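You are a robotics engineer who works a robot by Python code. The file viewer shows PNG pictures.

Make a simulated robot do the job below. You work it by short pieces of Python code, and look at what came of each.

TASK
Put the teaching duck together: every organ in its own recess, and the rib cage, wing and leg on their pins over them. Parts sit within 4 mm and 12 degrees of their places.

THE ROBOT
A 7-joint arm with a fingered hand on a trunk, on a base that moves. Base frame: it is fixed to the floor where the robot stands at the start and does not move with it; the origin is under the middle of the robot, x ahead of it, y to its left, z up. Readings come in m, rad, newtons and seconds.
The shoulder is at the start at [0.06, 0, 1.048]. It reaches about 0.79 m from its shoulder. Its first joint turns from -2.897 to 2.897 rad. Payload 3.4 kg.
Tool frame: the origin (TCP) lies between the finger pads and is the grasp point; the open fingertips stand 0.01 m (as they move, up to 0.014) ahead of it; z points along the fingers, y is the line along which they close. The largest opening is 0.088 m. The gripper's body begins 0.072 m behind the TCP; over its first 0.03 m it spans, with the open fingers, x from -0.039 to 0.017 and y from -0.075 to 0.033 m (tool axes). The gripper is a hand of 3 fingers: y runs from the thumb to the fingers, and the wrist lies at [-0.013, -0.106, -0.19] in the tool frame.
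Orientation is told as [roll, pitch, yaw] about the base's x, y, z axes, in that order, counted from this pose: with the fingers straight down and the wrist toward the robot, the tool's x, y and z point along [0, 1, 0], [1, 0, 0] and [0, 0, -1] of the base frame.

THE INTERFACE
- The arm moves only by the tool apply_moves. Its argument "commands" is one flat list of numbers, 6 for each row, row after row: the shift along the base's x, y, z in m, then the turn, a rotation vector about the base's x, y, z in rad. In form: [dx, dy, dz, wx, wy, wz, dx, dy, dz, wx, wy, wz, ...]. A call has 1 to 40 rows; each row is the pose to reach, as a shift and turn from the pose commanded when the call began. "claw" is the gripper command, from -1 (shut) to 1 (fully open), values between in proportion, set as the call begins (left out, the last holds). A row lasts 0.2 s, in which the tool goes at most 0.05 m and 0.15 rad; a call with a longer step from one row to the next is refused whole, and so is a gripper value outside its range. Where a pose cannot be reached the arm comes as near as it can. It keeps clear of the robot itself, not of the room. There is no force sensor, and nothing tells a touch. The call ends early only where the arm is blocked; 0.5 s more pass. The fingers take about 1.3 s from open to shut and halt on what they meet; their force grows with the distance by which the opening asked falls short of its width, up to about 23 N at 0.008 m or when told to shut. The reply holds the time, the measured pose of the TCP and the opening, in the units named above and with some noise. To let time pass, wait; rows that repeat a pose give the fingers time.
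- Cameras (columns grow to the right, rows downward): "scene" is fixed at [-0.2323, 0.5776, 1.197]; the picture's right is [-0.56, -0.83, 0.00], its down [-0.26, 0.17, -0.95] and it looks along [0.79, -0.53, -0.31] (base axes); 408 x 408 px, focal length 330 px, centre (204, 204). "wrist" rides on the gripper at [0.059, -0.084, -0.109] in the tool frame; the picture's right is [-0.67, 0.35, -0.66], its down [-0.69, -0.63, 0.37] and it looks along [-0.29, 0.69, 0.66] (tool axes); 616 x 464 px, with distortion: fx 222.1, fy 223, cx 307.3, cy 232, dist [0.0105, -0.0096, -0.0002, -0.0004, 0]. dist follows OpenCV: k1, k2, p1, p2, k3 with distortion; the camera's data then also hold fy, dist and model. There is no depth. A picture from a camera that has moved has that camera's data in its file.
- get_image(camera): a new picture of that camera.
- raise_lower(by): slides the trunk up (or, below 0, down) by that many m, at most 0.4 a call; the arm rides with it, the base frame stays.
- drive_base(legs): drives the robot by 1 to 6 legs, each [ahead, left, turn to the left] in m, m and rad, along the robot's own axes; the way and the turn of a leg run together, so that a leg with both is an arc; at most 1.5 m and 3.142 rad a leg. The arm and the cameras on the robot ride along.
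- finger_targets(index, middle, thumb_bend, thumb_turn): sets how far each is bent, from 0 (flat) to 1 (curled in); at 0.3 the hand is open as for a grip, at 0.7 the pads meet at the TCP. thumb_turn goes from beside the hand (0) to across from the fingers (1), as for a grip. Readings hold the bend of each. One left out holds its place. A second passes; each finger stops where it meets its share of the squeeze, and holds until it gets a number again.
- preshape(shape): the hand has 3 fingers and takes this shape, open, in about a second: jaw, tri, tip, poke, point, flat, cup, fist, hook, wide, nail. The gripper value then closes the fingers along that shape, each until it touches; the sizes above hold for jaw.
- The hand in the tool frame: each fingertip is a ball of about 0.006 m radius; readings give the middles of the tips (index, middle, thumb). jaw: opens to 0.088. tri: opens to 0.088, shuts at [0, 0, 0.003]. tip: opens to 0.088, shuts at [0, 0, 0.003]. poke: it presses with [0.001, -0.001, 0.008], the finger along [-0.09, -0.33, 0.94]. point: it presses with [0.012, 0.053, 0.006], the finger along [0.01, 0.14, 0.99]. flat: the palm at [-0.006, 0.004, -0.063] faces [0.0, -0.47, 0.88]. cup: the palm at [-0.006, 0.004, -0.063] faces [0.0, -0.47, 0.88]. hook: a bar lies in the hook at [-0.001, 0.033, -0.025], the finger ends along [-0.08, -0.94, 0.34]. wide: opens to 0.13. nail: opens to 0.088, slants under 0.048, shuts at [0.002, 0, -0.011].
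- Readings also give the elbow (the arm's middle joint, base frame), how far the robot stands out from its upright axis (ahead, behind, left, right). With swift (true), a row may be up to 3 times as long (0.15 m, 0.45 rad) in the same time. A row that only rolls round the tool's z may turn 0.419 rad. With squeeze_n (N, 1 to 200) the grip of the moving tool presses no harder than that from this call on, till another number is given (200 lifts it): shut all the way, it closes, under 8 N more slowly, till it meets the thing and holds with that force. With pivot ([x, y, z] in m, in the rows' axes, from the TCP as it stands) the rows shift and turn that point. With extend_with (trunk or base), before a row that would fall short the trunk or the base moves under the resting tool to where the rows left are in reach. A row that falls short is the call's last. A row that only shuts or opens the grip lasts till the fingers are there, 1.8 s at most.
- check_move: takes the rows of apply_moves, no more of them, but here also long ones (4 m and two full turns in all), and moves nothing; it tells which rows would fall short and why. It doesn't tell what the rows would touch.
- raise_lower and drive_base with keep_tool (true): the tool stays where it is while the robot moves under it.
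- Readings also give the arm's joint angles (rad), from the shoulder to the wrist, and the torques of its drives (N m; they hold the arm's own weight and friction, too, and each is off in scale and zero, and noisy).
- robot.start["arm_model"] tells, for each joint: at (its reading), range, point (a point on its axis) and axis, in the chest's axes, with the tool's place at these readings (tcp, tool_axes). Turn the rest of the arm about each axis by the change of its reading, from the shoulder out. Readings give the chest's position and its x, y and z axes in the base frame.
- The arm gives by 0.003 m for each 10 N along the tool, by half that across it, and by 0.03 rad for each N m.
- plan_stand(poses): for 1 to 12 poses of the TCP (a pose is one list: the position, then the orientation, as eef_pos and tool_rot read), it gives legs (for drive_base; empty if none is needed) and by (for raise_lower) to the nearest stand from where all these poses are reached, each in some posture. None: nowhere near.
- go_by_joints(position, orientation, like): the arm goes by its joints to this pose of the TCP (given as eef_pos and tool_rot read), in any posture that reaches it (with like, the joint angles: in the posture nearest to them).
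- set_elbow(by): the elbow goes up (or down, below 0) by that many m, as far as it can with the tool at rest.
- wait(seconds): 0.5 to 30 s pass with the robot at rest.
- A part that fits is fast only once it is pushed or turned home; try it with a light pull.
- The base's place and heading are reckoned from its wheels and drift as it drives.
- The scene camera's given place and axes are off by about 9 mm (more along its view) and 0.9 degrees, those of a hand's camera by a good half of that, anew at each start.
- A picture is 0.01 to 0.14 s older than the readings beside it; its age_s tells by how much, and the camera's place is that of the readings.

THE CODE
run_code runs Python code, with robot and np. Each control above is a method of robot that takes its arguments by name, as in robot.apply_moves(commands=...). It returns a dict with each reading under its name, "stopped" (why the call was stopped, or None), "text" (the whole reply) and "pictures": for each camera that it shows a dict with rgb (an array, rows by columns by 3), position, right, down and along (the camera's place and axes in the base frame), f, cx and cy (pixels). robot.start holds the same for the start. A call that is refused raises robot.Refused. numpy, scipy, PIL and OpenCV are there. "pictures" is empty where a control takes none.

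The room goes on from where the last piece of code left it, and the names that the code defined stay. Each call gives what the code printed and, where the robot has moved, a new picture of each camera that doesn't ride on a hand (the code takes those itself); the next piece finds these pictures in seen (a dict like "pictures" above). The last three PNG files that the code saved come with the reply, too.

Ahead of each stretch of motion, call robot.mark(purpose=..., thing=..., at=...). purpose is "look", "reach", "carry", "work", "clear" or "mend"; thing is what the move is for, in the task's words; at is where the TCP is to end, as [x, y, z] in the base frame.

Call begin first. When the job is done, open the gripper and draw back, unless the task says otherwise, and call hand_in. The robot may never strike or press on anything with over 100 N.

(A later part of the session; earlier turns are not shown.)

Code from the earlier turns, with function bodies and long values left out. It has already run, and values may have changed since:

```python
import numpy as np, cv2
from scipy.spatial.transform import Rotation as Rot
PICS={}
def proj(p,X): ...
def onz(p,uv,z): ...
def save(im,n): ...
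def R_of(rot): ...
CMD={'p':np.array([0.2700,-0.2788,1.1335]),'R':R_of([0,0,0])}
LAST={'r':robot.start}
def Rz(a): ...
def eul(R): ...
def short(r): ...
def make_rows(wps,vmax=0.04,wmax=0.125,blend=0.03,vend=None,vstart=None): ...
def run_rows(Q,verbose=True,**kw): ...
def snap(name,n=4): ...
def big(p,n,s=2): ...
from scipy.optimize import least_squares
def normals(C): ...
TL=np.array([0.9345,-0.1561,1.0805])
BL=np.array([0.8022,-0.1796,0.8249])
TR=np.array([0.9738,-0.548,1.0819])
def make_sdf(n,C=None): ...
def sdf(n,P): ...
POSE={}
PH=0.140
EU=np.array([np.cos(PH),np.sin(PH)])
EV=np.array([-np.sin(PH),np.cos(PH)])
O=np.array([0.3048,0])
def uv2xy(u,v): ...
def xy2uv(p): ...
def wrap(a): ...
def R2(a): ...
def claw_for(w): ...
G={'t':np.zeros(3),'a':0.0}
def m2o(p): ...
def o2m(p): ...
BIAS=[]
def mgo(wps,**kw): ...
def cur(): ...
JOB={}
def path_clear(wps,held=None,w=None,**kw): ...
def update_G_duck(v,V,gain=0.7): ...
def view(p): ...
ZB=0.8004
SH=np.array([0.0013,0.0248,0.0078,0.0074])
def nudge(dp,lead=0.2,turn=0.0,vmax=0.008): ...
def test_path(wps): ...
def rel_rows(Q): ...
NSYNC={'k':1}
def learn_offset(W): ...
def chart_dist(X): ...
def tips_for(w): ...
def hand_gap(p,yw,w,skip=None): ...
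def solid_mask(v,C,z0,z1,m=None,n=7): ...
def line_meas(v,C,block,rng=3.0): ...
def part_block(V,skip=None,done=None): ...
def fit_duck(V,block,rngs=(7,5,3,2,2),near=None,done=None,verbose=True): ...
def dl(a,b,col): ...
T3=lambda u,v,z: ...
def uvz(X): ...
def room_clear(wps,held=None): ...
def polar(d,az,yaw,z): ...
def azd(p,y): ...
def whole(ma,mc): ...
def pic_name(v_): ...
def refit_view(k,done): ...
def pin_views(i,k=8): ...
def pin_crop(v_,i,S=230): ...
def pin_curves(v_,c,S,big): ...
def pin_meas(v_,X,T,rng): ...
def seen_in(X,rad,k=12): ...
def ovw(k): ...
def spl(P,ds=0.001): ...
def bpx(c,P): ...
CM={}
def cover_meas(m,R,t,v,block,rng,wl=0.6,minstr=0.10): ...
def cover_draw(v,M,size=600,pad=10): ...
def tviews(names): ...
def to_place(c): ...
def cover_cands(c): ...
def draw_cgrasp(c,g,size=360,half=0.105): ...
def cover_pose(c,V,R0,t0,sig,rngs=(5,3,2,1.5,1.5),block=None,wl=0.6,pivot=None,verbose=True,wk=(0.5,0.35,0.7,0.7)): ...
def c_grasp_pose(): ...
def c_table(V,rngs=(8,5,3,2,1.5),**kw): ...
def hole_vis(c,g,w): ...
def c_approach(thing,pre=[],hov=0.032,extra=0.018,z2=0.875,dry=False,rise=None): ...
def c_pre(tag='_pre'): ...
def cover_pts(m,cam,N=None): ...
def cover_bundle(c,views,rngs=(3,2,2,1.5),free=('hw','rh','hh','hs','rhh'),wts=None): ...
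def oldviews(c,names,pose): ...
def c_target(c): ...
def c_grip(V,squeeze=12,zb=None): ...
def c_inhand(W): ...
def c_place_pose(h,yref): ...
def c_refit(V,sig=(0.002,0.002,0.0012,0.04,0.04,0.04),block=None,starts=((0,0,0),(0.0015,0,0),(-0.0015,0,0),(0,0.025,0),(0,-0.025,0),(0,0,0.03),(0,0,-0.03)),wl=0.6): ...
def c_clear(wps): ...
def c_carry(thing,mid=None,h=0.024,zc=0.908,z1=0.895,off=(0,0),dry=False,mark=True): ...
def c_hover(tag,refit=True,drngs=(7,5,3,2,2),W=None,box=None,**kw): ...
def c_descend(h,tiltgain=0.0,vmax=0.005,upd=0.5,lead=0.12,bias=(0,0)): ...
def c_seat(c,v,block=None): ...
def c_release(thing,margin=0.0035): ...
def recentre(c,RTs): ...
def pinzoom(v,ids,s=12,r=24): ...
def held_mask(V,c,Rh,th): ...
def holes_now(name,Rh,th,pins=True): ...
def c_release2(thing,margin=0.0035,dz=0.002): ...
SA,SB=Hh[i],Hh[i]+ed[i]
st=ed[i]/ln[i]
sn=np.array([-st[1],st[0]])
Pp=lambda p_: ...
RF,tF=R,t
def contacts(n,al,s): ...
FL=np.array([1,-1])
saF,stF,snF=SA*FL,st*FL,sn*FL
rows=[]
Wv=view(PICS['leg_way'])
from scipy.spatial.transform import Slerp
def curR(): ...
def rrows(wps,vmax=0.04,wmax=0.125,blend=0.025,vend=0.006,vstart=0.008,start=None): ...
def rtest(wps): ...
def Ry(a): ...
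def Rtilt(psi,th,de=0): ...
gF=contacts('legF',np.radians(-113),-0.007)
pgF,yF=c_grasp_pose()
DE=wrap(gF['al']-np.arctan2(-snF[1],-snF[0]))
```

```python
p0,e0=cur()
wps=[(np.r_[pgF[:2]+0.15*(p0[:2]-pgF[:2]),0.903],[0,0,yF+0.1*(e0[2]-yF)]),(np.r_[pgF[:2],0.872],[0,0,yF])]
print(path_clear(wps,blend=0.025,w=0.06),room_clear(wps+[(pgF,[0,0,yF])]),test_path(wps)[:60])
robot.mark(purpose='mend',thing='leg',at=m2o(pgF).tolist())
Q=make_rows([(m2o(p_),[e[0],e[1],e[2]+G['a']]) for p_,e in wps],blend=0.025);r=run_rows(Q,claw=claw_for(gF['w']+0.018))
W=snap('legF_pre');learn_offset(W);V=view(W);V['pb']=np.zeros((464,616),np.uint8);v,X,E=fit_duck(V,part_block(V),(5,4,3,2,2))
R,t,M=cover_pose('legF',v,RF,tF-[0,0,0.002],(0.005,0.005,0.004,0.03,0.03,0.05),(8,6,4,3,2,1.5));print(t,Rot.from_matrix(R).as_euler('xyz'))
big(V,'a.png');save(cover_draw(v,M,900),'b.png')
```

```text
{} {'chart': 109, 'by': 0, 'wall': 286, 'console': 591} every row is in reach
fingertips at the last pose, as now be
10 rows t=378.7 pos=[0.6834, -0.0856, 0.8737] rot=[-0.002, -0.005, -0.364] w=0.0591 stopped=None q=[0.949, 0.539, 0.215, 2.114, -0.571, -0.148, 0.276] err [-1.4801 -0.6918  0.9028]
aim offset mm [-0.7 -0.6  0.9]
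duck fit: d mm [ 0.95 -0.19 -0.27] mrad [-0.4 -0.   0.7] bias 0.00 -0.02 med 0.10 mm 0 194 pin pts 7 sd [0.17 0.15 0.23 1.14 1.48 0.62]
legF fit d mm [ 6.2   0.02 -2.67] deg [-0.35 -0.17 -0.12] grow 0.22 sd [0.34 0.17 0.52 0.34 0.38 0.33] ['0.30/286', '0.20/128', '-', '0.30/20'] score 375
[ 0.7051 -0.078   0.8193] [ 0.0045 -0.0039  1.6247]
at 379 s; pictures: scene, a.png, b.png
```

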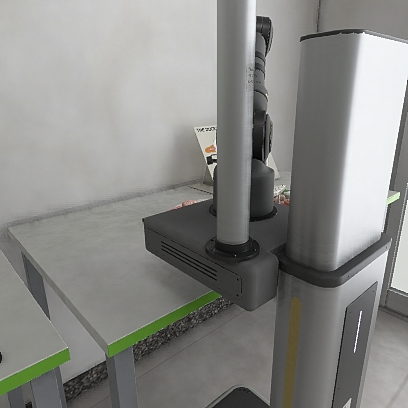

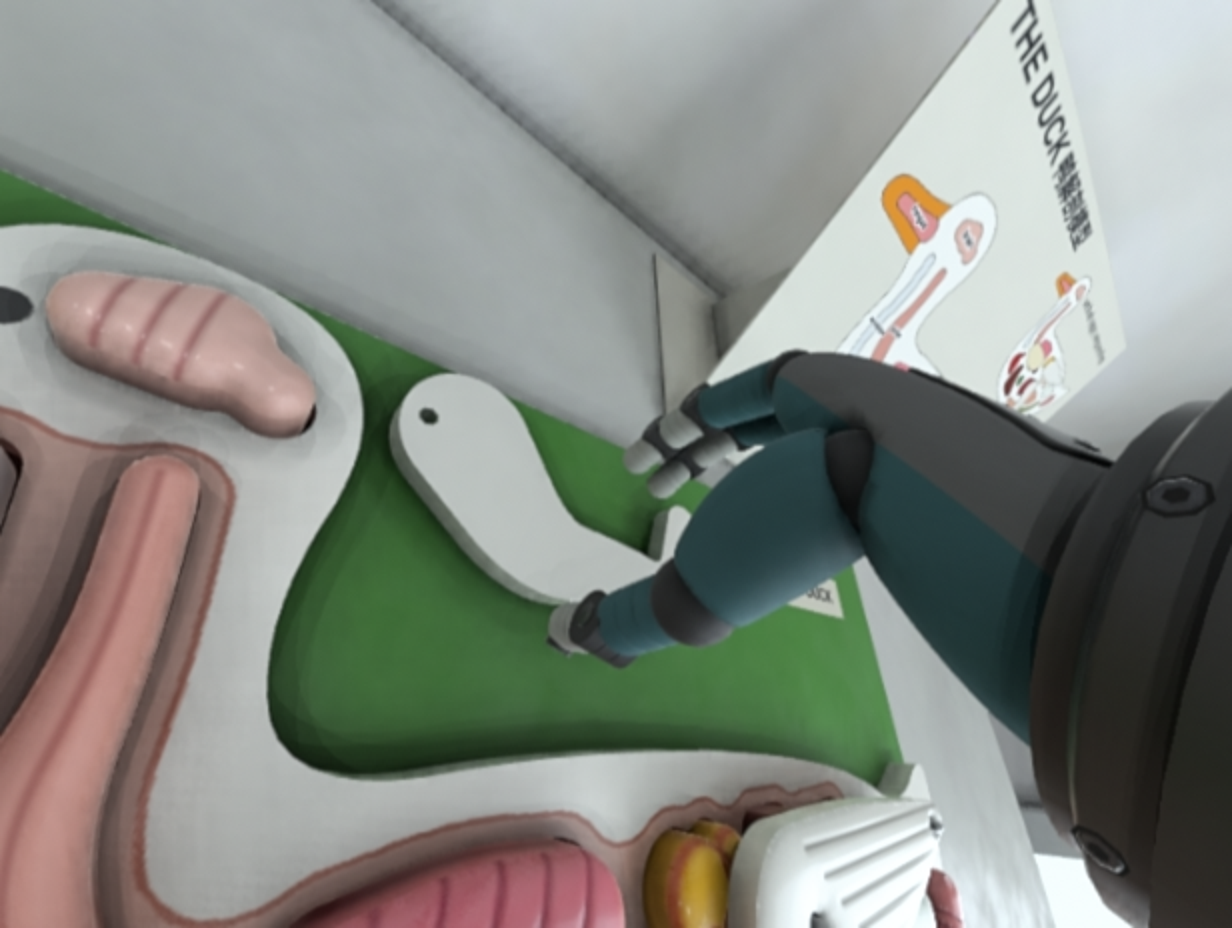

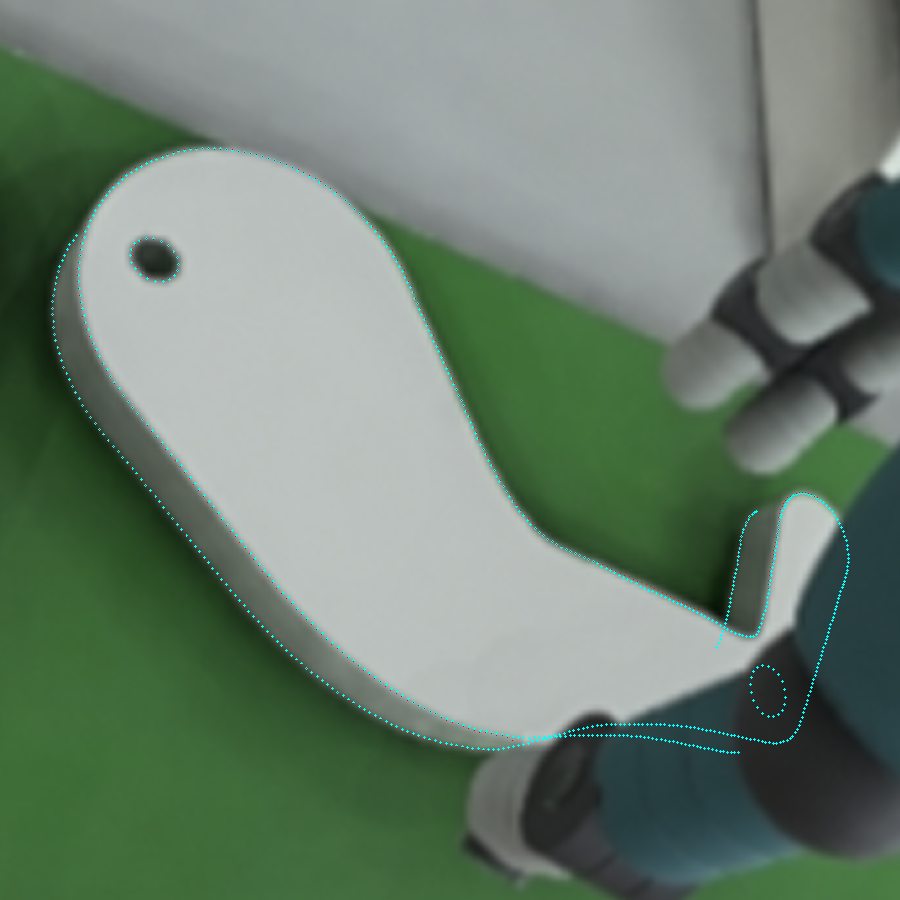

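```python
def regview(name,rng=(5,4,3,2,2),pb=None):
    V=view(PICS[name]);V['pb']=np.zeros((464,616),np.uint8) if pb is None else pb;return fit_duck(V,part_block(V),rng)[0]
vH=regview('leg_hover');vP=v
def tri(obs):
    s=least_squares(lambda X:np.concatenate([proj(v_,X[None]).ravel()-u for v_,u in obs]),[0.7,-0.2,0.82]);return s.x.round(4),np.abs(s.fun).max().round(2)
def corner(v_,u,w=3):
    g_=cv2.resize(v_['rgb'][...,0],None,fx=4,fy=4,interpolation=cv2.INTER_CUBIC).astype(np.float32);c=cv2.cornerSubPix(g_,np.array([[(np.array(u)+0.5)*4-0.5]],np.float32),(4*w,4*w),(-1,-1),(3,50,0.001))[0,0];return (c+0.5)/4-0.5
vW=regview('wing_up');vW2=regview('wing_rel')
o1=[(vH,corner(vH,(274,108.5))),(vP,corner(vP,(421,308)))];print(o1[0][1],o1[1][1],tri(o1))
o2=[(vH,corner(vH,(113,68))),(vW2,corner(vW2,(292.5,171)))];print(o2[0][1],o2[1][1],tri(o2))
# joint fit of the leg in both views
z=np.r_[t,Rot.from_matrix(R).as_rotvec()];m=CM['legF']
for rng in (4,3,2,1.5,1.5):
    Rr=Rot.from_rotvec(z[3:]).as_matrix();Ms=[cover_meas(m,Rr,z[:3],v_,v_['hm'],rng) for v_ in (vH,vP)];N0=normals(m['C'])
    def f(y):
        Rr=Rot.from_rotvec(y[3:6]).as_matrix();r=[];q=dict(m,C=m['C']+N0*y[6],hw=m['hw']+y[7],hh=m['hw']+y[7],hs=m['hw']+y[7])
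        for v_,M in zip((vH,vP),Ms):
            X=cover_pts(q,Rr.T@(v_['position']-y[:3]),N0)[0];ok=M['w']>0;e=((proj(v_,X[ok]@Rr.T+y[:3]).reshape(-1,2)-M['E'][ok])*M['n'][ok]).sum(1)*M['w'][ok]/0.4;r.append(np.sign(e)*np.sqrt(np.log1p(e*e))*np.where(M['K'][ok]==1,0.35,0.6))
        return np.concatenate(r)
    s=least_squares(f,np.r_[z,0,0],x_scale=[0.001]*3+[0.01]*3+[0.001]*2);z=s.x[:6]
print(s.x.round(4),Rot.from_rotvec(z[3:]).as_euler('xyz'),'top z',z[2]+m['hw']+s.x[7],np.sqrt(np.diag(np.linalg.inv(s.jac.T@s.jac))).round(5));zj=s.x.copy()
```

```text
duck fit: d mm [-0.47 -0.53  0.12] mrad [0.6 0.2 0.2] bias 0.00 0.07 med 0.13 mm 0 38 pin pts 113 sd [0.13 0.14 0.2  1.36 1.3  1.06]
duck fit: d mm [-1.81  0.74 -0.26] mrad [ 0.4  0.3 -1.9] bias -0.00 -0.02 med 0.07 mm 0 71 pin pts 68 sd [0.14 0.13 0.25 1.02 1.39 0.79]
duck fit: d mm [-0.7   0.74 -0.03] mrad [ 0.7  0.1 -1.8] bias -0.00 -0.01 med 0.05 mm 0 19 pin pts 66 sd [0.13 0.12 0.24 1.34 1.42 1.38]
[274.6875 109.1484] [421.1621 308.6534] (array([ 0.7361, -0.3688,  0.8157]), np.float64(0.04))
[113.448  67.661] [291.3951 170.2948] (array([ 0.7074, -0.1716,  0.8156]), np.float64(0.01))
[ 0.7061 -0.0785  0.8174 -0.0067  0.0028  1.6169  0.0004  0.0004] [-0.0023  0.0061  1.6169] top z 0.8287741810661623 [0.0002 0.0001 0.0002 0.003  0.0031 0.0024 0.     0.0001]
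at 379 s; pictures: none, as the robot has not moved
```

```python
ZG=0.8156
mF=CM['legF'];mF['C']=mF['C']+0.0003*normals(mF['C']);mF.update(hw=0.0113,hh=0.0113,hs=0.0113);make_sdf('legF',mF['C']+0.0013*normals(mF['C']))
update_G_duck(vP,V,0.8)
POSE['legF']=np.r_[zj[:2],zj[5]];gF=contacts('legF',np.radians(-113),-0.007);JOB['g']=gF;p,yF=c_grasp_pose();p[2]=0.8257;JOB['y1']=yF
off=vP['T'][0]-cur()[0];print(p,yF,off,gF['w'],gF['ns'],gF['dif'])
T=np.array(LAST['r']['fingertips'])@R_of([0,0,yF]).T+p;print('tip gaps mm',((sdf('legF',(T[:,:2]-POSE['legF'][:2])@R2(POSE['legF'][2]))+0.0013-0.006)*1000).round(1),T[:,2])
r=mgo([(p-0.5*off+[0,0,0.018],[0,0,yF]),(p-0.5*off,[0,0,yF])],vmax=0.02,vend=0.003,blend=0.006)
V=view(snap('legF_down'));R,t,M=cover_pose('legF',V,Rz(zj[5]),zj[:3],(0.003,0.003,0.002,0.005,0.005,0.02),(4,3,2,1.5));pt,Rt=V['T']
T=np.array(LAST['r']['fingertips'])@Rt.T+pt;Lc=(T-t)@R;print('tips in the leg frame mm',(Lc*1000).round(1),'gaps',((sdf('legF',Lc[:,:2])+0.0013-0.006)*1000).round(1))
save(cover_draw(V,M,900),'b.png')
```

```text
G [0.0022 0.0072 0.0009] -0.0176
[ 0.6906 -0.0802  0.8257] -0.35533517492676747 [-0.0002 -0.0004  0.0004] 0.04004999999999834 (np.float64(-0.373570207144949), np.float64(0.3769061225516972), np.float64(-0.1591200502412545)) 0.0003000000000000086
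tip gaps mm [8.6 9.2 9.1] [0.822  0.8224 0.8223]
4 rows t=380.0 pos=[0.6913, -0.0863, 0.8264] rot=[0.002, 0.003, -0.373] w=0.0591 stopped=None q=[0.78, 0.698, 0.045, 2.042, -0.52, -0.257, 0.286] err [-0.0957 -1.2893 -0.0157]
legF fit d mm [-0.85 -0.44  0.67] deg [-0.11  0.07  0.08] grow -0.05 sd [0.45 0.15 0.57 0.23 0.22 0.27] ['0.10/193', '0.20/89', '-', '0.10/20'] score 283
tips in the leg frame mm [[-10.1 -18.9   3.9]
 [-23.5 -13.2   4.3]
 [ 12.4  48.6   4.4]] gaps [9.3 9.7 8.5]
at 380 s; pictures: scene, b.png
```

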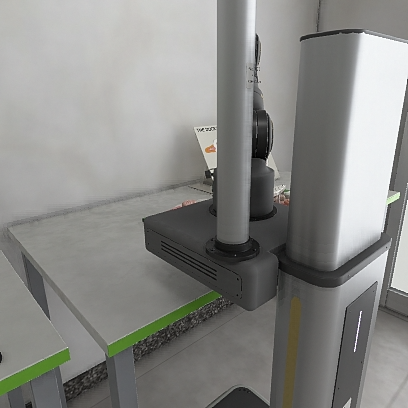

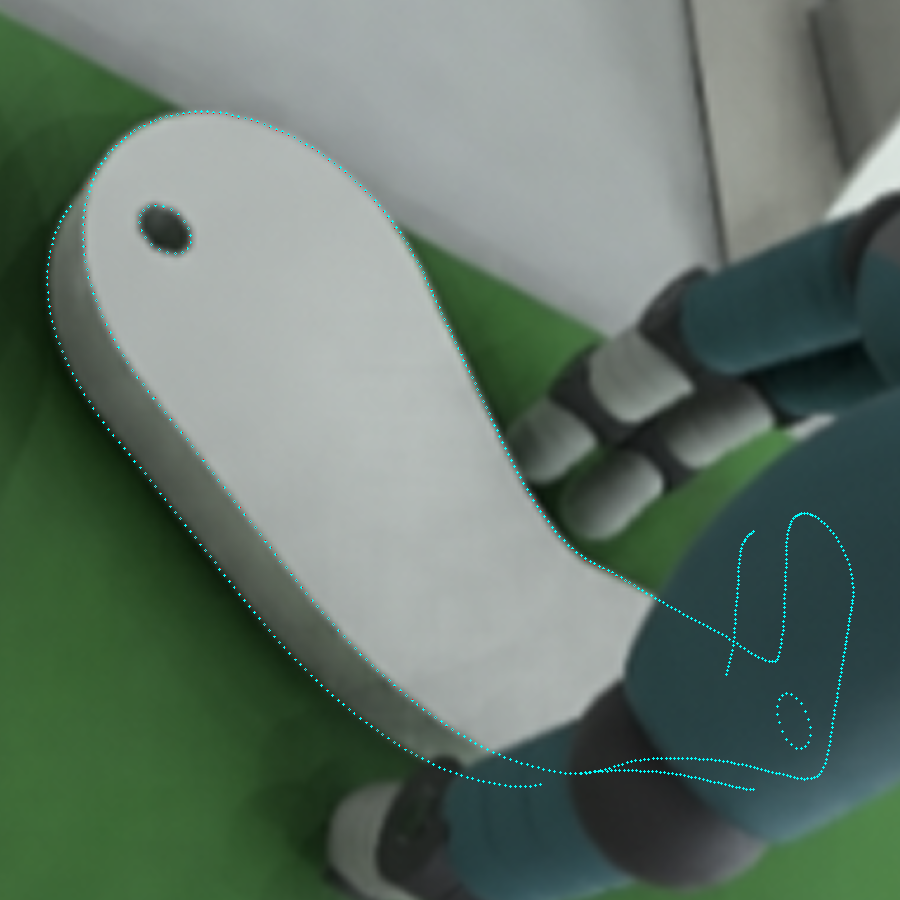

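```python
JOB['Rh'],JOB['th']=Rt.T@R,Rt.T@(t-pt)
r=robot.apply_moves(commands=[0.]*6,claw=-1,squeeze_n=12);LAST['r']=r;print(short(r),r['fingertips'])
Vg=view(snap('legF_grip'));JOB['Rh'],JOB['th'],M=c_refit(Vg)
def tips_in():
    Lc=(np.array(LAST['r']['fingertips'])-JOB['th'])@JOB['Rh'];print('tips in the leg frame mm',(Lc*1000).round(1).tolist(),'gaps',((sdf(JOB['n'],Lc[:,:2])+0.0013-0.006)*1000).round(1))
tips_in()
r=nudge([0,0,0.025],lead=0.3,vmax=0.012)
Vl=view(snap('legF_lift'));JOB['Rh'],JOB['th'],M=c_refit(Vl);tips_in();print(r['fingertips'],r['width'])
save(cover_draw(Vl,M,900),'b.png')
```

```text
t=381.6 pos=[0.6911, -0.0863, 0.8264] rot=[0.002, 0.003, -0.373] w=0.0342 stopped=None q=[0.778, 0.698, 0.045, 2.042, -0.518, -0.257, 0.286] [[0.0045, 0.0209, 0.0042], [-0.0094, 0.0212, 0.004], [-0.0007, -0.026, 0.0034]]
legF fit d mm [-0.02  0.02  0.02] deg [-0.02  0.03 -0.04] grow 0.03 sd [0.49 0.21 0.6  0.42 0.36 0.41] ['0.10/174', '0.10/81', '-', '0.10/20'] score 262
change in the hand (tool axes) mm [ 0.3 -1.  -0.1] deg [ 0.5 -0.2  0.8]
tips in the leg frame mm [[-6.0, -6.7, 3.4], [-19.0, -1.7, 3.5], [6.9, 38.6, 3.9]] gaps [-2.2 -1.9 -2.4]
3 rows t=382.8 pos=[0.6905, -0.0852, 0.8507] rot=[0.0, 0.003, -0.373] w=0.0328 stopped=None q=[0.836, 0.614, 0.108, 2.068, -0.567, -0.192, 0.316] err [-0.8957 -0.1893 -0.7157]
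legF fit d mm [-0.02  0.04  0.02] deg [-0.08  0.06 -0.11] grow 0.01 sd [0.51 0.23 0.63 0.46 0.42 0.46] ['0.10/175', '0.10/79', '-', '0.10/20'] score 234
change in the hand (tool axes) mm [-0.3 -0.   0.4] deg [ 0.4 -1.3  0.7]
tips in the leg frame mm [[-7.1, -6.3, 5.9], [-18.0, -0.5, 5.0], [7.0, 38.0, 4.2]] gaps [-1.8 -3.2 -3. ]
[[0.0032, 0.0209, 0.0021], [-0.0091, 0.0195, 0.0026], [-0.0001, -0.0255, 0.003]] 0.0328
at 383 s; pictures: scene, b.png
```

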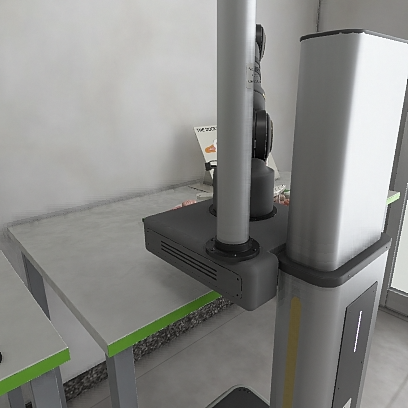

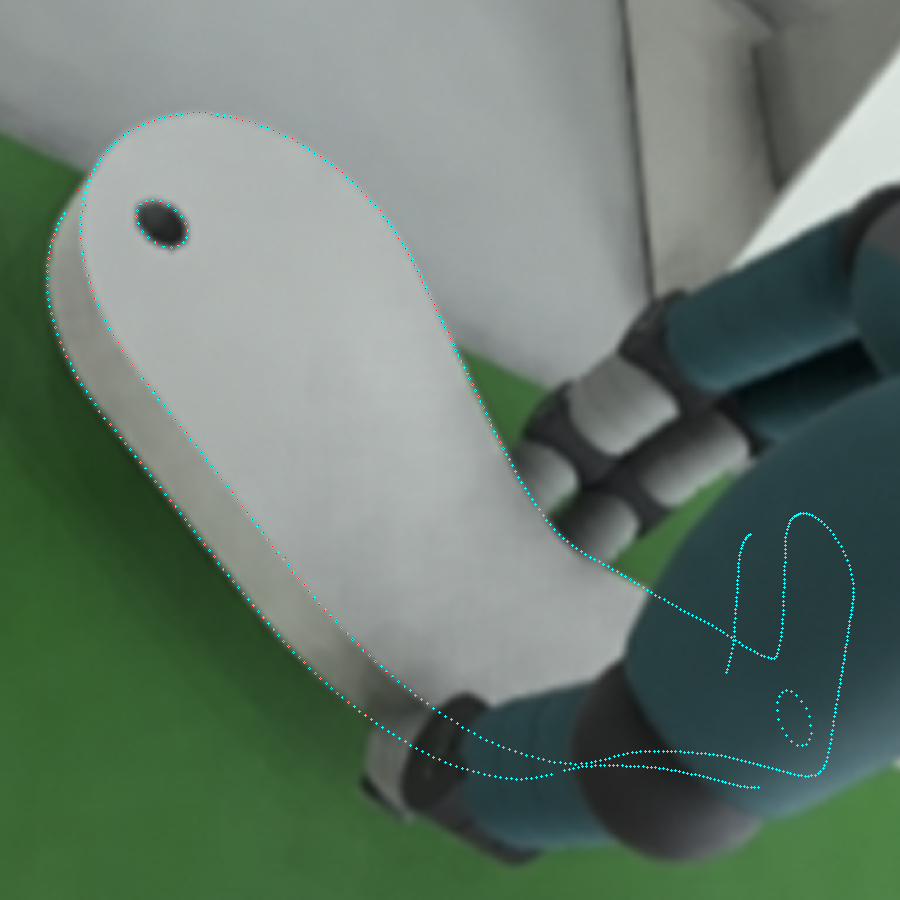

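```python
r=nudge([0,0,0.045],lead=0.3,vmax=0.02)
Vl=view(snap('legF_lift2'));JOB['Rh'],JOB['th'],M=c_refit(Vl);tips_in();print(r['fingertips'],r['width'])
print('tilt in hand',np.degrees(JOB['Rh'][:,2]).round(1))
save(cover_draw(Vl,M,900),'b.png')
```

```text
4 rows t=384.2 pos=[0.6903, -0.0859, 0.8973] rot=[0.0, 0.003, -0.373] w=0.0329 stopped=None q=[1.031, 0.489, 0.318, 2.096, -0.663, -0.052, 0.37] err [-1.0957 -0.8893  0.8843]
legF fit d mm [ 0.03 -0.   -0.06] deg [ 0.   -0.03 -0.  ] grow 0.00 sd [0.57 0.25 0.79 0.6  0.51 0.53] ['0.10/167', '0.10/80', '-', '0.10/20'] score 182
change in the hand (tool axes) mm [0.  0.3 0.5] deg [-0.3 -0.1  0.1]
tips in the leg frame mm [[-7.0, -6.0, 6.3], [-17.9, -0.2, 5.4], [7.0, 38.3, 4.8]] gaps [-2.1 -3.5 -2.7]
[[0.0032, 0.0209, 0.0021], [-0.0091, 0.0195, 0.0026], [-0.0001, -0.0255, 0.003]] 0.0329
tilt in hand [  1.7   0.5 -57.3]
at 384 s; pictures: scene, b.png
```

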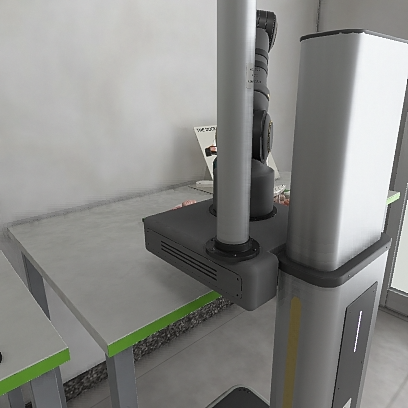

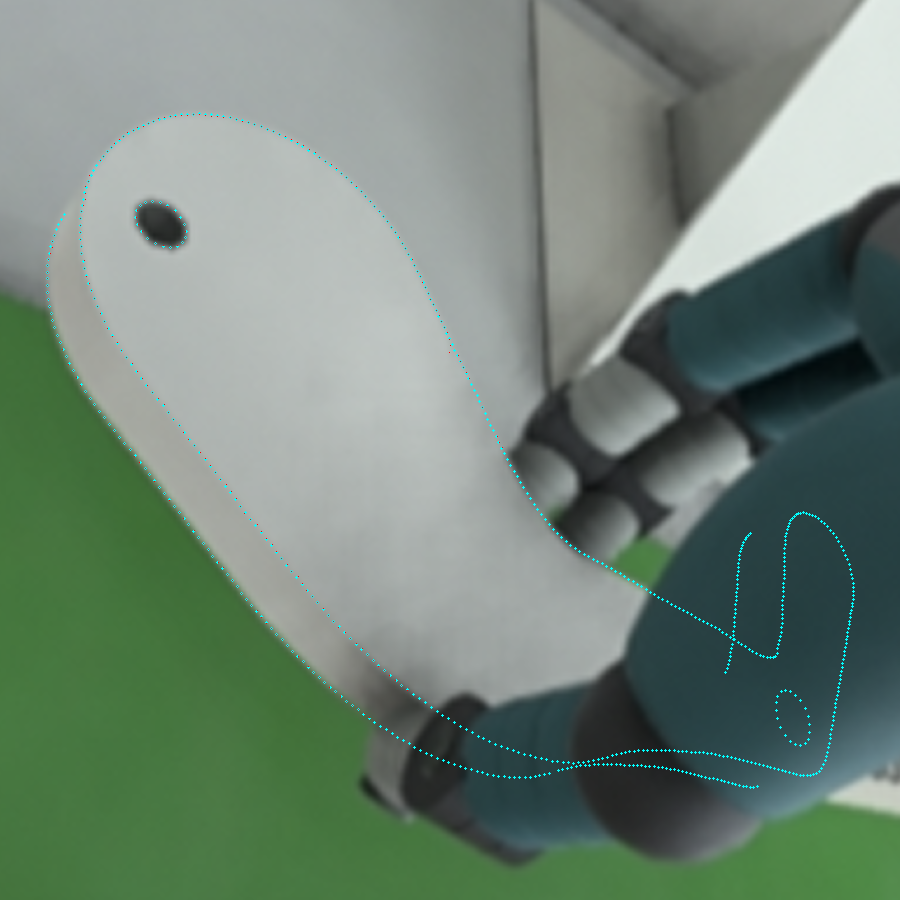

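```python
HP2=np.array([[0.005,0.021,0.003,0.0065],[-0.009,0.021,0.003,0.0065],[0.010,0.034,-0.02,0.009],[-0.012,0.042,-0.021,0.010],[0.011,0.025,-0.051,0.012],[-0.012,0.025,-0.051,0.012],[0,-0.026,0.003,0.0065],[-0.005,-0.005,-0.085,0.04],[-0.013,-0.064,-0.134,0.05],[-0.013,-0.106,-0.19,0.065],[0.059,-0.088,-0.112,0.028]])
def legpts(n='legF'):
    C=CM[n]['C'][::3];return np.vstack([np.c_[C,np.full(len(C),z)] for z in (0,CM[n]['hw'])])
def floor_z(X):
    u=(X[:,:2]-O)@EU;v=(X[:,:2]-O)@EV;return np.where((u<0.455)&(v<0.15),0.853,ZB)
def rclear(wps,held=True,**kw):
    Q=rrows(wps,**kw);a=[];b=[];ch=[]
    for q in Q:
        Rt=Rz(-G['a'])@R_of(q[3:]);pt=o2m(q[:3]);X=HP2[:,:3]@Rt.T+pt;a.append((X[:,2]-HP2[:,3]-floor_z(X)).min());ch.append((chart_dist(X)-HP2[:,3]).min())
        if held: Y=(legpts(JOB['n'])@JOB['Rh'].T+JOB['th'])@Rt.T+pt;b.append((Y[:,2]-floor_z(Y)).min())
    print('hand over floor',(np.array(a)*1000).round().astype(int).tolist());print('leg over floor',(np.array(b)*1000).round().astype(int).tolist(),'chart',round(min(ch)*1000))
def stand_pose(psi,S,h,lean=0.0):
    """tool pose for the leg upright: its underside (model +z) faces psi, the support line is level, h over the table, the middle of the wall under the centre of mass at S"""
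    nz=np.array([np.cos(psi),np.sin(psi),0]);up=np.array([0,0,1.]);A_=np.c_[np.r_[snF,0],[0,0,1.],np.cross(np.r_[snF,0],[0,0,1.])];B_=np.c_[up,nz,np.cross(up,nz)];R=Rot.from_rotvec(np.cross(up,nz)*lean).as_matrix()@B_@A_.T
    Y=legpts()@R.T;t=np.r_[S[:2]-(R@np.array([0,0,0.0056]))[:2],ZB+h-Y[:,2].min()];Rt=R@JOB['Rh'].T;return t-Rt@JOB['th'],Rt
PSI=np.radians(-85)+PH;SITE=uv2xy(0.40,0.30);pS,RS=stand_pose(PSI,SITE,0.008);p0,R0c=curR();print(pS,eul(RS),RS.round(2))
sl=Slerp([0,1],Rot.from_matrix([R0c,RS]));ip=lambda f,z,k:(np.r_[p0[:2]+f*(pS[:2]-p0[:2]),z],sl(k).as_matrix())
wS=[ip(0.12,0.912,0.1),ip(0.55,0.922,0.5),ip(0.8,0.915,0.8),ip(0.98,pS[2]+0.015,1.0),(pS,RS)]
rclear(wS);print(rtest(wS+[(pS-[0,0,0.008],RS)]))
```

```text
[0.6559 0.3496 0.8623] [-1.5072  1.291  -2.8797] [[ 0.94 -0.27 -0.2 ]
 [ 0.19 -0.07  0.98]
 [-0.28 -0.96 -0.02]]
hand over floor [36, 41, 46, 45, 45, 44, 44, 44, 42, 37, 32, 27, 46, 49, 57, 45, 35, 24, 15]
leg over floor [35, 37, 35, 28, 22, 17, 13, 10, 7, 3, 0, -2, 1, 48, 39, 31, 26, 16, 8] chart 143
every row is in reach
fingertips at the last pose, as now bent (base frame): [[0.661, 0.347, 0.834], [0.649, 0.344, 0.839], [0.67, 0.348, 0.88]]
at 384 s; pictures: scene
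```

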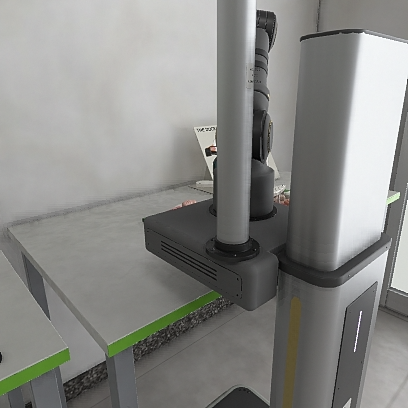

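```python
wS=[ip(0.12,0.915,0.1),ip(0.55,0.942,0.5),ip(0.82,0.93,0.8),ip(0.98,pS[2]+0.02,1.0),(pS,RS)]
rclear(wS);k=rtest(wS+[(pS-[0,0,0.008],RS)]);assert k.startswith('every'),k
robot.mark(purpose='mend',thing='leg',at=m2o(pS-[0,0,0.008]).tolist())
r=run_rows(rrows(wS,vend=0.004));print(r['elbow'],r['fingertips'],r['chest position'])
Vs=view(snap('legF_up'));print(Vs['T'][0]-pS,Rot.from_matrix(Vs['T'][1]@RS.T).as_rotvec())
JOB['Rh'],JOB['th'],M=c_refit(Vs);tips_in()
big(Vs,'a.png');save(cover_draw(Vs,M,900),'b.png')
```

```text
hand over floor [37, 44, 50, 52, 54, 56, 59, 62, 61, 56, 49, 44, 62, 62, 67, 52, 40, 25, 15]
leg over floor [36, 39, 39, 35, 32, 29, 27, 27, 26, 22, 17, 14, 65, 61, 49, 39, 31, 17, 8] chart 144
19 rows t=389.1 pos=[0.6631, 0.3447, 0.8639] rot=[-1.494, 1.293, -2.882] w=0.0319 stopped=None q=[0.593, 1.121, 0.637, 1.686, 0.335, 0.906, 1.23] err [-1.1004 -0.5138  0.6362]
[0.5355, 0.0468, 1.1989] [[0.005, 0.0213, 0.003], [-0.009, 0.0209, 0.003], [-0.0003, -0.0252, 0.003]] [0.2449, 0.1323, 1.1115]
[-0.0005 -0.0002  0.0005] [-0.0021 -0.0022  0.0037]
legF fit d mm [ 0.03 -0.05  0.06] deg [ 0.02  0.02 -0.01] grow -0.03 sd [0.38 0.88 0.73 0.45 0.54 0.65] ['0.10/157', '0.10/73', '-', '0.10/20'] score 154
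change in the hand (tool axes) mm [0.8 0.7 0.7] deg [-0.  -0.2 -0.3]
tips in the leg frame mm [[-6.0, -6.1, 6.1], [-18.9, -0.5, 5.6], [6.4, 39.1, 5.5]] gaps [-2.7 -3.2 -2.1]
at 389 s; pictures: scene, a.png, b.png
```

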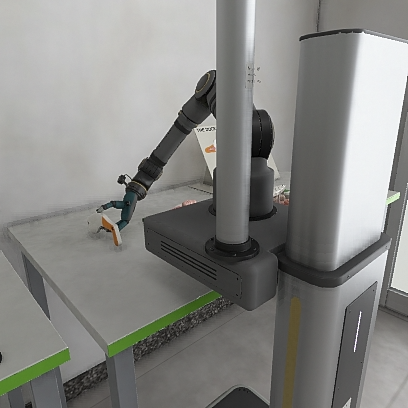

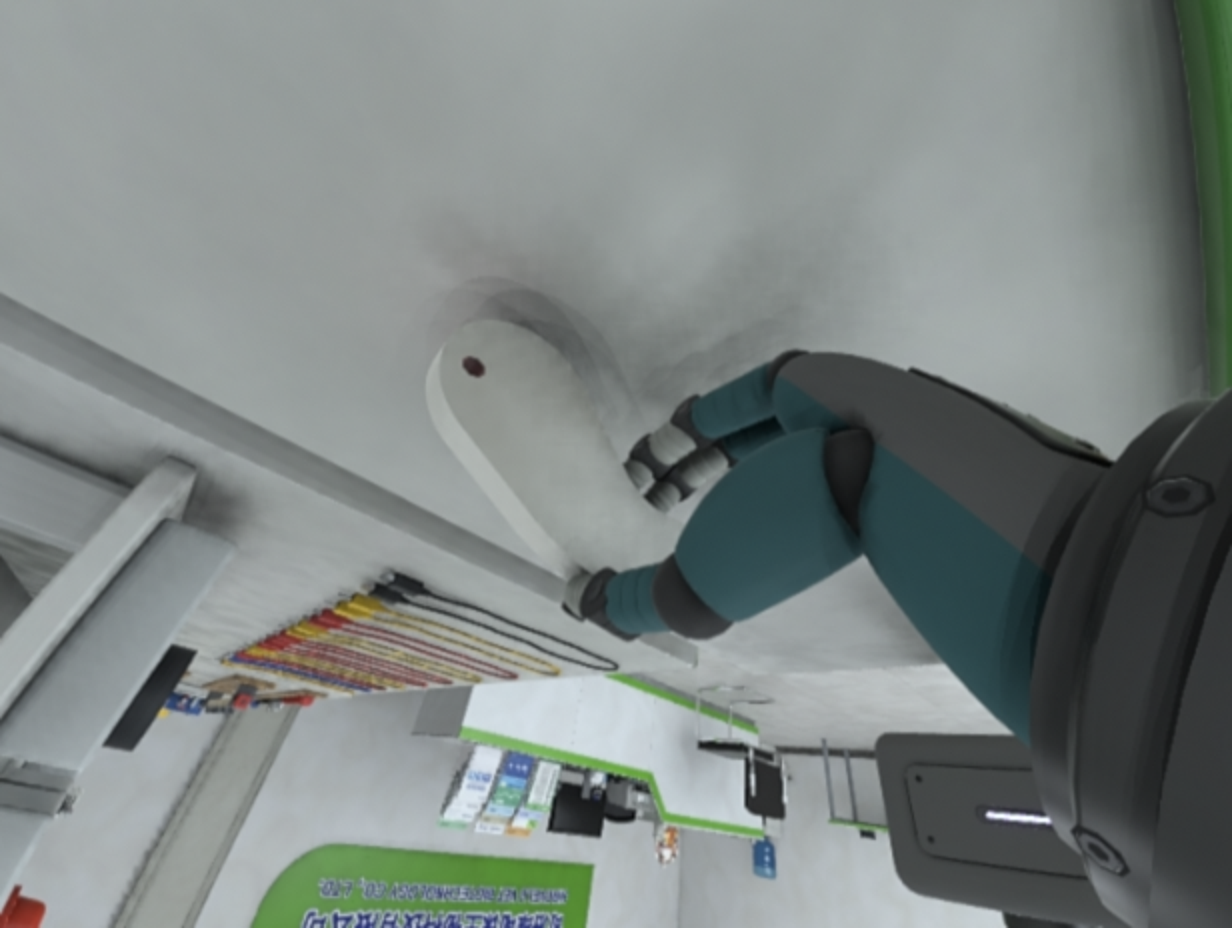

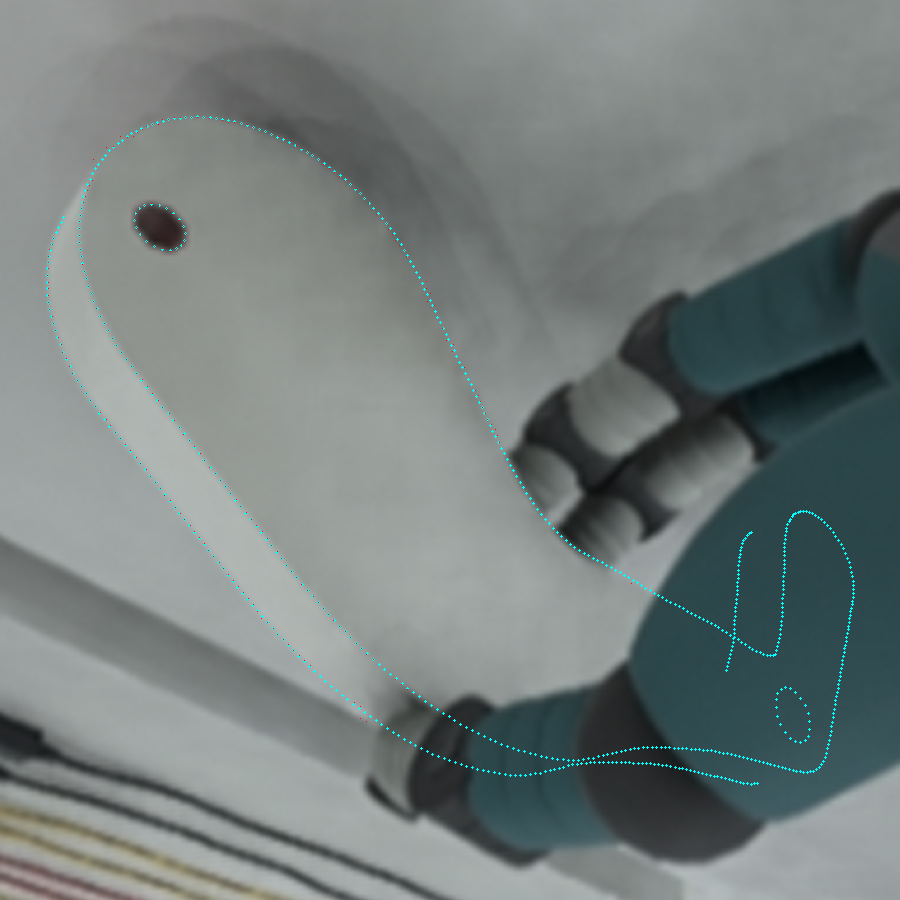

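```python
def leg_world(V,verbose=True):
    pt,Rt=V['T'];R,t=Rt@JOB['Rh'],Rt@JOB['th']+pt;ends=np.array([np.r_[saF,0.0056],np.r_[saF+stF*0.123,0.0056]])@R.T+t
    if verbose: print('supports over the table mm',((ends[:,2]-ZB)*1000).round(1),'lean toward the underside deg %.1f'%np.degrees(-np.arcsin(R[2,2])),'faces %.3f'%np.arctan2(R[1,2],R[0,2]))
    return R,t
leg_world(Vs)
pS2,RS2=stand_pose(PSI,SITE,0.0,lean=np.radians(1.0));pt,Rt=Vs['T'];p0,R0c=curR()
pc=p0+(pS2-pt);pc[:2]=p0[:2];Rc=RS2@Rt.T@R0c;print(pc-p0,Rot.from_matrix(Rc@R0c.T).as_rotvec())
r=run_rows(rrows([(p0+0.4*(pc-p0),Rc),(pc,Rc)],vmax=0.004,vend=0.002,vstart=0.003,blend=0.002));print(r['fingertips'])
Vs=view(snap('legF_stand'));JOB['Rh'],JOB['th'],M=c_refit(Vs);tips_in();leg_world(Vs)
save(cover_draw(Vs,M,900),'b.png')
```

```text
supports over the table mm [8.2 7.3] lean toward the underside deg -0.1 faces -1.337
[ 0.      0.     -0.0075] [ 0.0177  0.0118 -0.0064]
2 rows t=390.0 pos=[0.6635, 0.3445, 0.8562] rot=[-1.575, 1.282, -2.968] w=0.0319 stopped=None q=[0.593, 1.162, 0.632, 1.662, 0.34, 0.913, 1.216] err [-0.7004 -0.7138  0.4395]
[[0.005, 0.0213, 0.003], [-0.009, 0.0209, 0.003], [-0.0003, -0.0252, 0.003]]
legF fit d mm [ 0.08 -0.22  0.19] deg [ 0.07  0.02 -0.01] grow -0.02 sd [0.38 0.87 0.68 0.44 0.51 0.59] ['0.10/160', '0.10/75', '-', '0.10/20'] score 166
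change in the hand (tool axes) mm [0.1 0.4 0.3] deg [-0.2  0.  -0. ]
tips in the leg frame mm [[-5.9, -5.7, 6.4], [-18.8, -0.1, 6.0], [6.5, 39.4, 6.0]] gaps [-3.  -3.6 -1.7]
supports over the table mm [-0.   0.4] lean toward the underside deg 0.9 faces -1.346
at 390 s; pictures: scene, b.png
```

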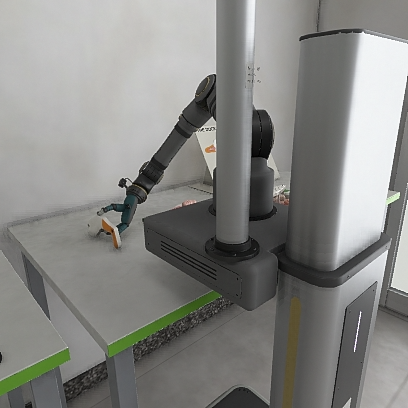

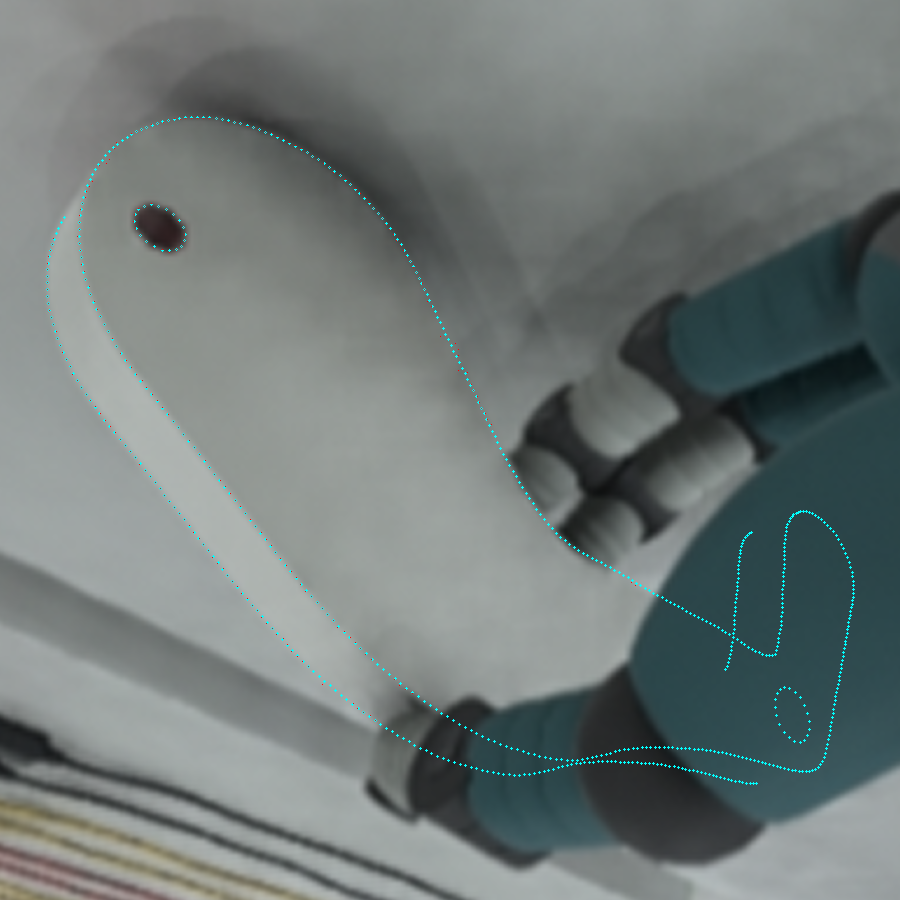

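```python
p0,R0c=curR()
r=run_rows(rrows([(p0-[0,0,0.0008],R0c)],vmax=0.002,vend=0.002,vstart=0.002))
r=robot.apply_moves(commands=[0.]*12,claw=claw_for(0.050));LAST['r']=r;print(short(r),r['fingertips'])
Vs=view(snap('legF_rel'));JOB['Rh'],JOB['th'],M=c_refit(Vs);tips_in();leg_world(Vs)
save(cover_draw(Vs,M,900),'b.png')
```

```text
1 rows t=390.2 pos=[0.6635, 0.3444, 0.8561] rot=[-1.575, 1.282, -2.968] w=0.0319 stopped=None q=[0.593, 1.162, 0.632, 1.662, 0.34, 0.913, 1.218] err [-0.7004 -0.8138  1.1395]
t=391.6 pos=[0.6624, 0.3446, 0.8553] rot=[-1.575, 1.282, -2.968] w=0.0503 stopped=None q=[0.595, 1.161, 0.63, 1.665, 0.34, 0.911, 1.216] [[0.0053, 0.0329, 0.004], [-0.0091, 0.0313, 0.0022], [0.0002, -0.032, 0.0024]]
legF fit d mm [ 0.13 -0.25  0.2 ] deg [0.04 0.11 0.11] grow -0.02 sd [0.35 0.78 0.61 0.46 0.5  0.53] ['0.10/177', '0.10/75', '-', '0.10/20'] score 175
change in the hand (tool axes) mm [ 0.6  0.6 -0.8] deg [-1.1 -1.1  0.1]
tips in the leg frame mm [[-10.3, -15.8, 4.2], [-23.2, -9.0, 5.3], [9.0, 46.3, 6.5]] gaps [7.3 5.5 5.5]
supports over the table mm [-1.7 -1.1] lean toward the underside deg 0.1 faces -1.323
at 392 s; pictures: scene, b.png
```

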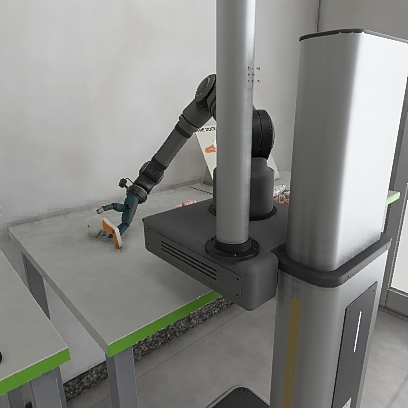

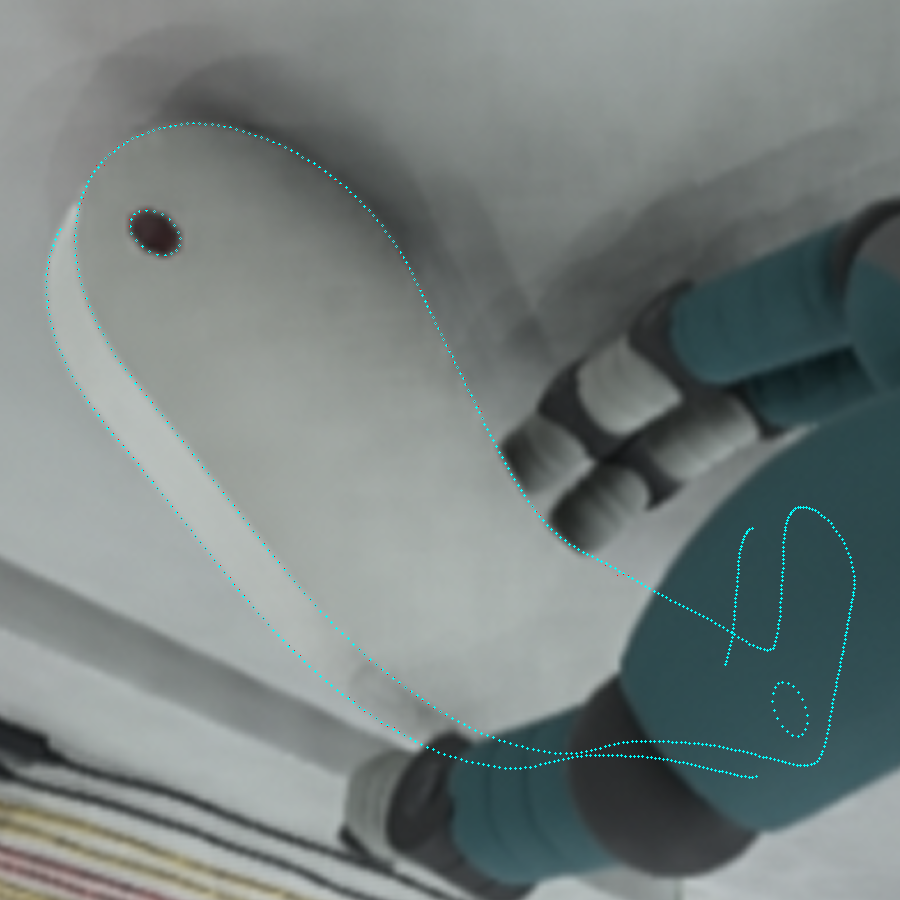

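```python
def fit_standing(views,R,t,rngs=(4,3,2,1.5,1.5),free_lean=0.01):
    m=CM['legF'];N0=normals(m['C']);psi=np.arctan2(R[1,2],R[0,2]);S=(R@np.array([0,0,0.0056])+t)[:2]
    def RT(y):
        nz=np.array([np.cos(y[2]),np.sin(y[2]),0]);up=np.array([0,0,1.]);A_=np.c_[np.r_[snF,0],[0,0,1.],np.cross(np.r_[snF,0],[0,0,1.])];R=Rot.from_rotvec(np.cross(up,nz)*y[4]).as_matrix()@np.c_[up,nz,np.cross(up,nz)]@A_.T
        return R,np.r_[y[:2]-(R@np.array([0,0,0.0056]))[:2],ZB+y[3]-(legpts()@R.T)[:,2].min()]
    y=np.r_[S,psi,0,0,0]
    for rng in rngs:
        R,t=RT(y);Ms=[cover_meas(m,R,t,v_,v_['hm'],rng) for v_ in views]
        def f(y):
            R,t=RT(y);r=[[y[3]/0.0004,y[4]/free_lean,y[5]/0.0002]];q=dict(m,C=m['C']+N0*y[5])
            for v_,M in zip(views,Ms):
                X=cover_pts(q,R.T@(v_['position']-t),N0)[0];ok=M['w']>0;e=((proj(v_,X[ok]@R.T+t).reshape(-1,2)-M['E'][ok])*M['n'][ok]).sum(1)*M['w'][ok]/0.4;r.append(np.sign(e)*np.sqrt(np.log1p(e*e))*np.where(M['K'][ok]==1,0.35,0.6))
            return np.concatenate(r)
        s=least_squares(f,y,x_scale=[0.001,0.001,0.01,0.001,0.01,0.001]);y=s.x
    print('standing fit',y.round(4),'sd',np.sqrt(np.diag(np.linalg.inv(s.jac.T@s.jac))).round(4));R,t=RT(y);return R,t,y,[cover_meas(m,R,t,v_,v_['hm'],1.5) for v_ in views]
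Rl,tl=leg_world(Vs);Rl,tl,yl,Ms=fit_standing([Vs],Rl,tl)
def handspheres(w):
    a=w/2+0.006;S=[]
    for x0,x1,ky,kr in ((0.005,0.011,0.55*a+0.021,0.009),(-0.009,-0.012,0.5*a+0.029,0.010)):
        for f in (0,0.33,0.66,1): S.append(np.r_[np.array([x0,a,0.003])*(1-f)+f*np.array([(x0+x1)/2,ky,-0.021]),0.0065+f*(kr-0.0065)])
        for f in (0.5,1): S.append(np.r_[np.array([(x0+x1)/2,ky,-0.021])*(1-f)+f*np.array([x1,0.025,-0.051]),0.012])
    k=np.array([0,min(-a-0.002,-0.75*a-0.011),-0.014]);j=np.array([0,-0.031+0.1*(-a+0.025),-0.034])
    S+=[np.r_[0,-a,0.003,0.0066],np.r_[(np.array([0,-a,0.003])+k)/2,0.0075],np.r_[k,0.0085],np.r_[(k+j)/2,0.0095],np.r_[j,0.012],[-0.005,-0.005,-0.085,0.04],[0,-0.03,-0.055,0.018]]
    return np.array(S)
def leg_gap(pt,Rt,S,Rl,tl):
    L=(S[:,:3]@Rt.T+pt-tl)@Rl;a=sdf('legF',L[:,:2])+0.0013;b=np.maximum(L[:,2]-0.0113,-0.002-L[:,2]);return (np.where((a>0)&(b>0),np.hypot(a,b),np.maximum(a,b))-S[:,3])
def pinch_pose(Rl,tl,hgt=0.063):
    psi=np.arctan2(Rl[1,2],Rl[0,2]);Rt=R_of([0,0,psi]);X=Rl@np.r_[saF+0.045*stF+hgt*snF,0.0047]+tl;return X-Rt@np.array([-0.001,-0.0012,0.003]),Rt,psi
pP,RP,psi=pinch_pose(Rl,tl);p0,R0c=curR();dd=-np.array([np.cos(psi),np.sin(psi),0]);sl=Slerp([0,1],Rot.from_matrix([R0c,RP]))
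wP=[(p0-0.022*dd+[0,0,0.001],R0c),(p0-0.032*dd+[0,0,0.025],sl(0.2).as_matrix()),(p0-0.022*dd+[0,0,0.05],sl(0.6).as_matrix()),(pP+[0,0,0.032],RP)]
Q=rrows(wP,blend=0.012);Qf=rrows(wP,blend=0.012,vmax=0.008,wmax=0.025)
print(len(Q),[(round(leg_gap(o2m(q[:3]),Rz(-G['a'])@R_of(q[3:]),handspheres(0.05),Rl,tl).min()*1000)) for q in Qf])
rclear(wP,held=False,blend=0.012);print(rtest(wP+[(pP,RP)]))
```

```text
supports over the table mm [-1.7 -1.1] lean toward the underside deg 0.1 faces -1.323
standing fit [ 0.6596  0.3519 -1.3275 -0.0004  0.0071 -0.0002] sd [0.0002 0.0004 0.004  0.0003 0.0052 0.0001]
16 [3, 6, 12, 12, 13, 14, 15, 16, 17, 19, 20, 22, 23, 25, 26, 27, 27, 28, 28, 27, 27, 27, 26, 26, 26, 26, 26, 26, 26, 25, 25, 25, 25, 25, 24, 24, 24, 24, 24, 23, 23, 22, 21, 20, 19, 18, 17, 14, 12, 10, 8, 6, 4, 2, 0, -2, -3, -4, -5, -6, -7, -8, -8, -8, -8, -8, -8]
hand over floor [7, 15, 26, 38, 47, 56, 65, 74, 80, 83, 84, 85, 86, 87, 88, 88]
leg over floor [] chart 292
every row is in reach
fingertips at the last pose, as now bent (base frame): [[0.679, 0.316, 0.863], [0.665, 0.314, 0.864], [0.66, 0.377, 0.864]]
at 392 s; pictures: scene
```

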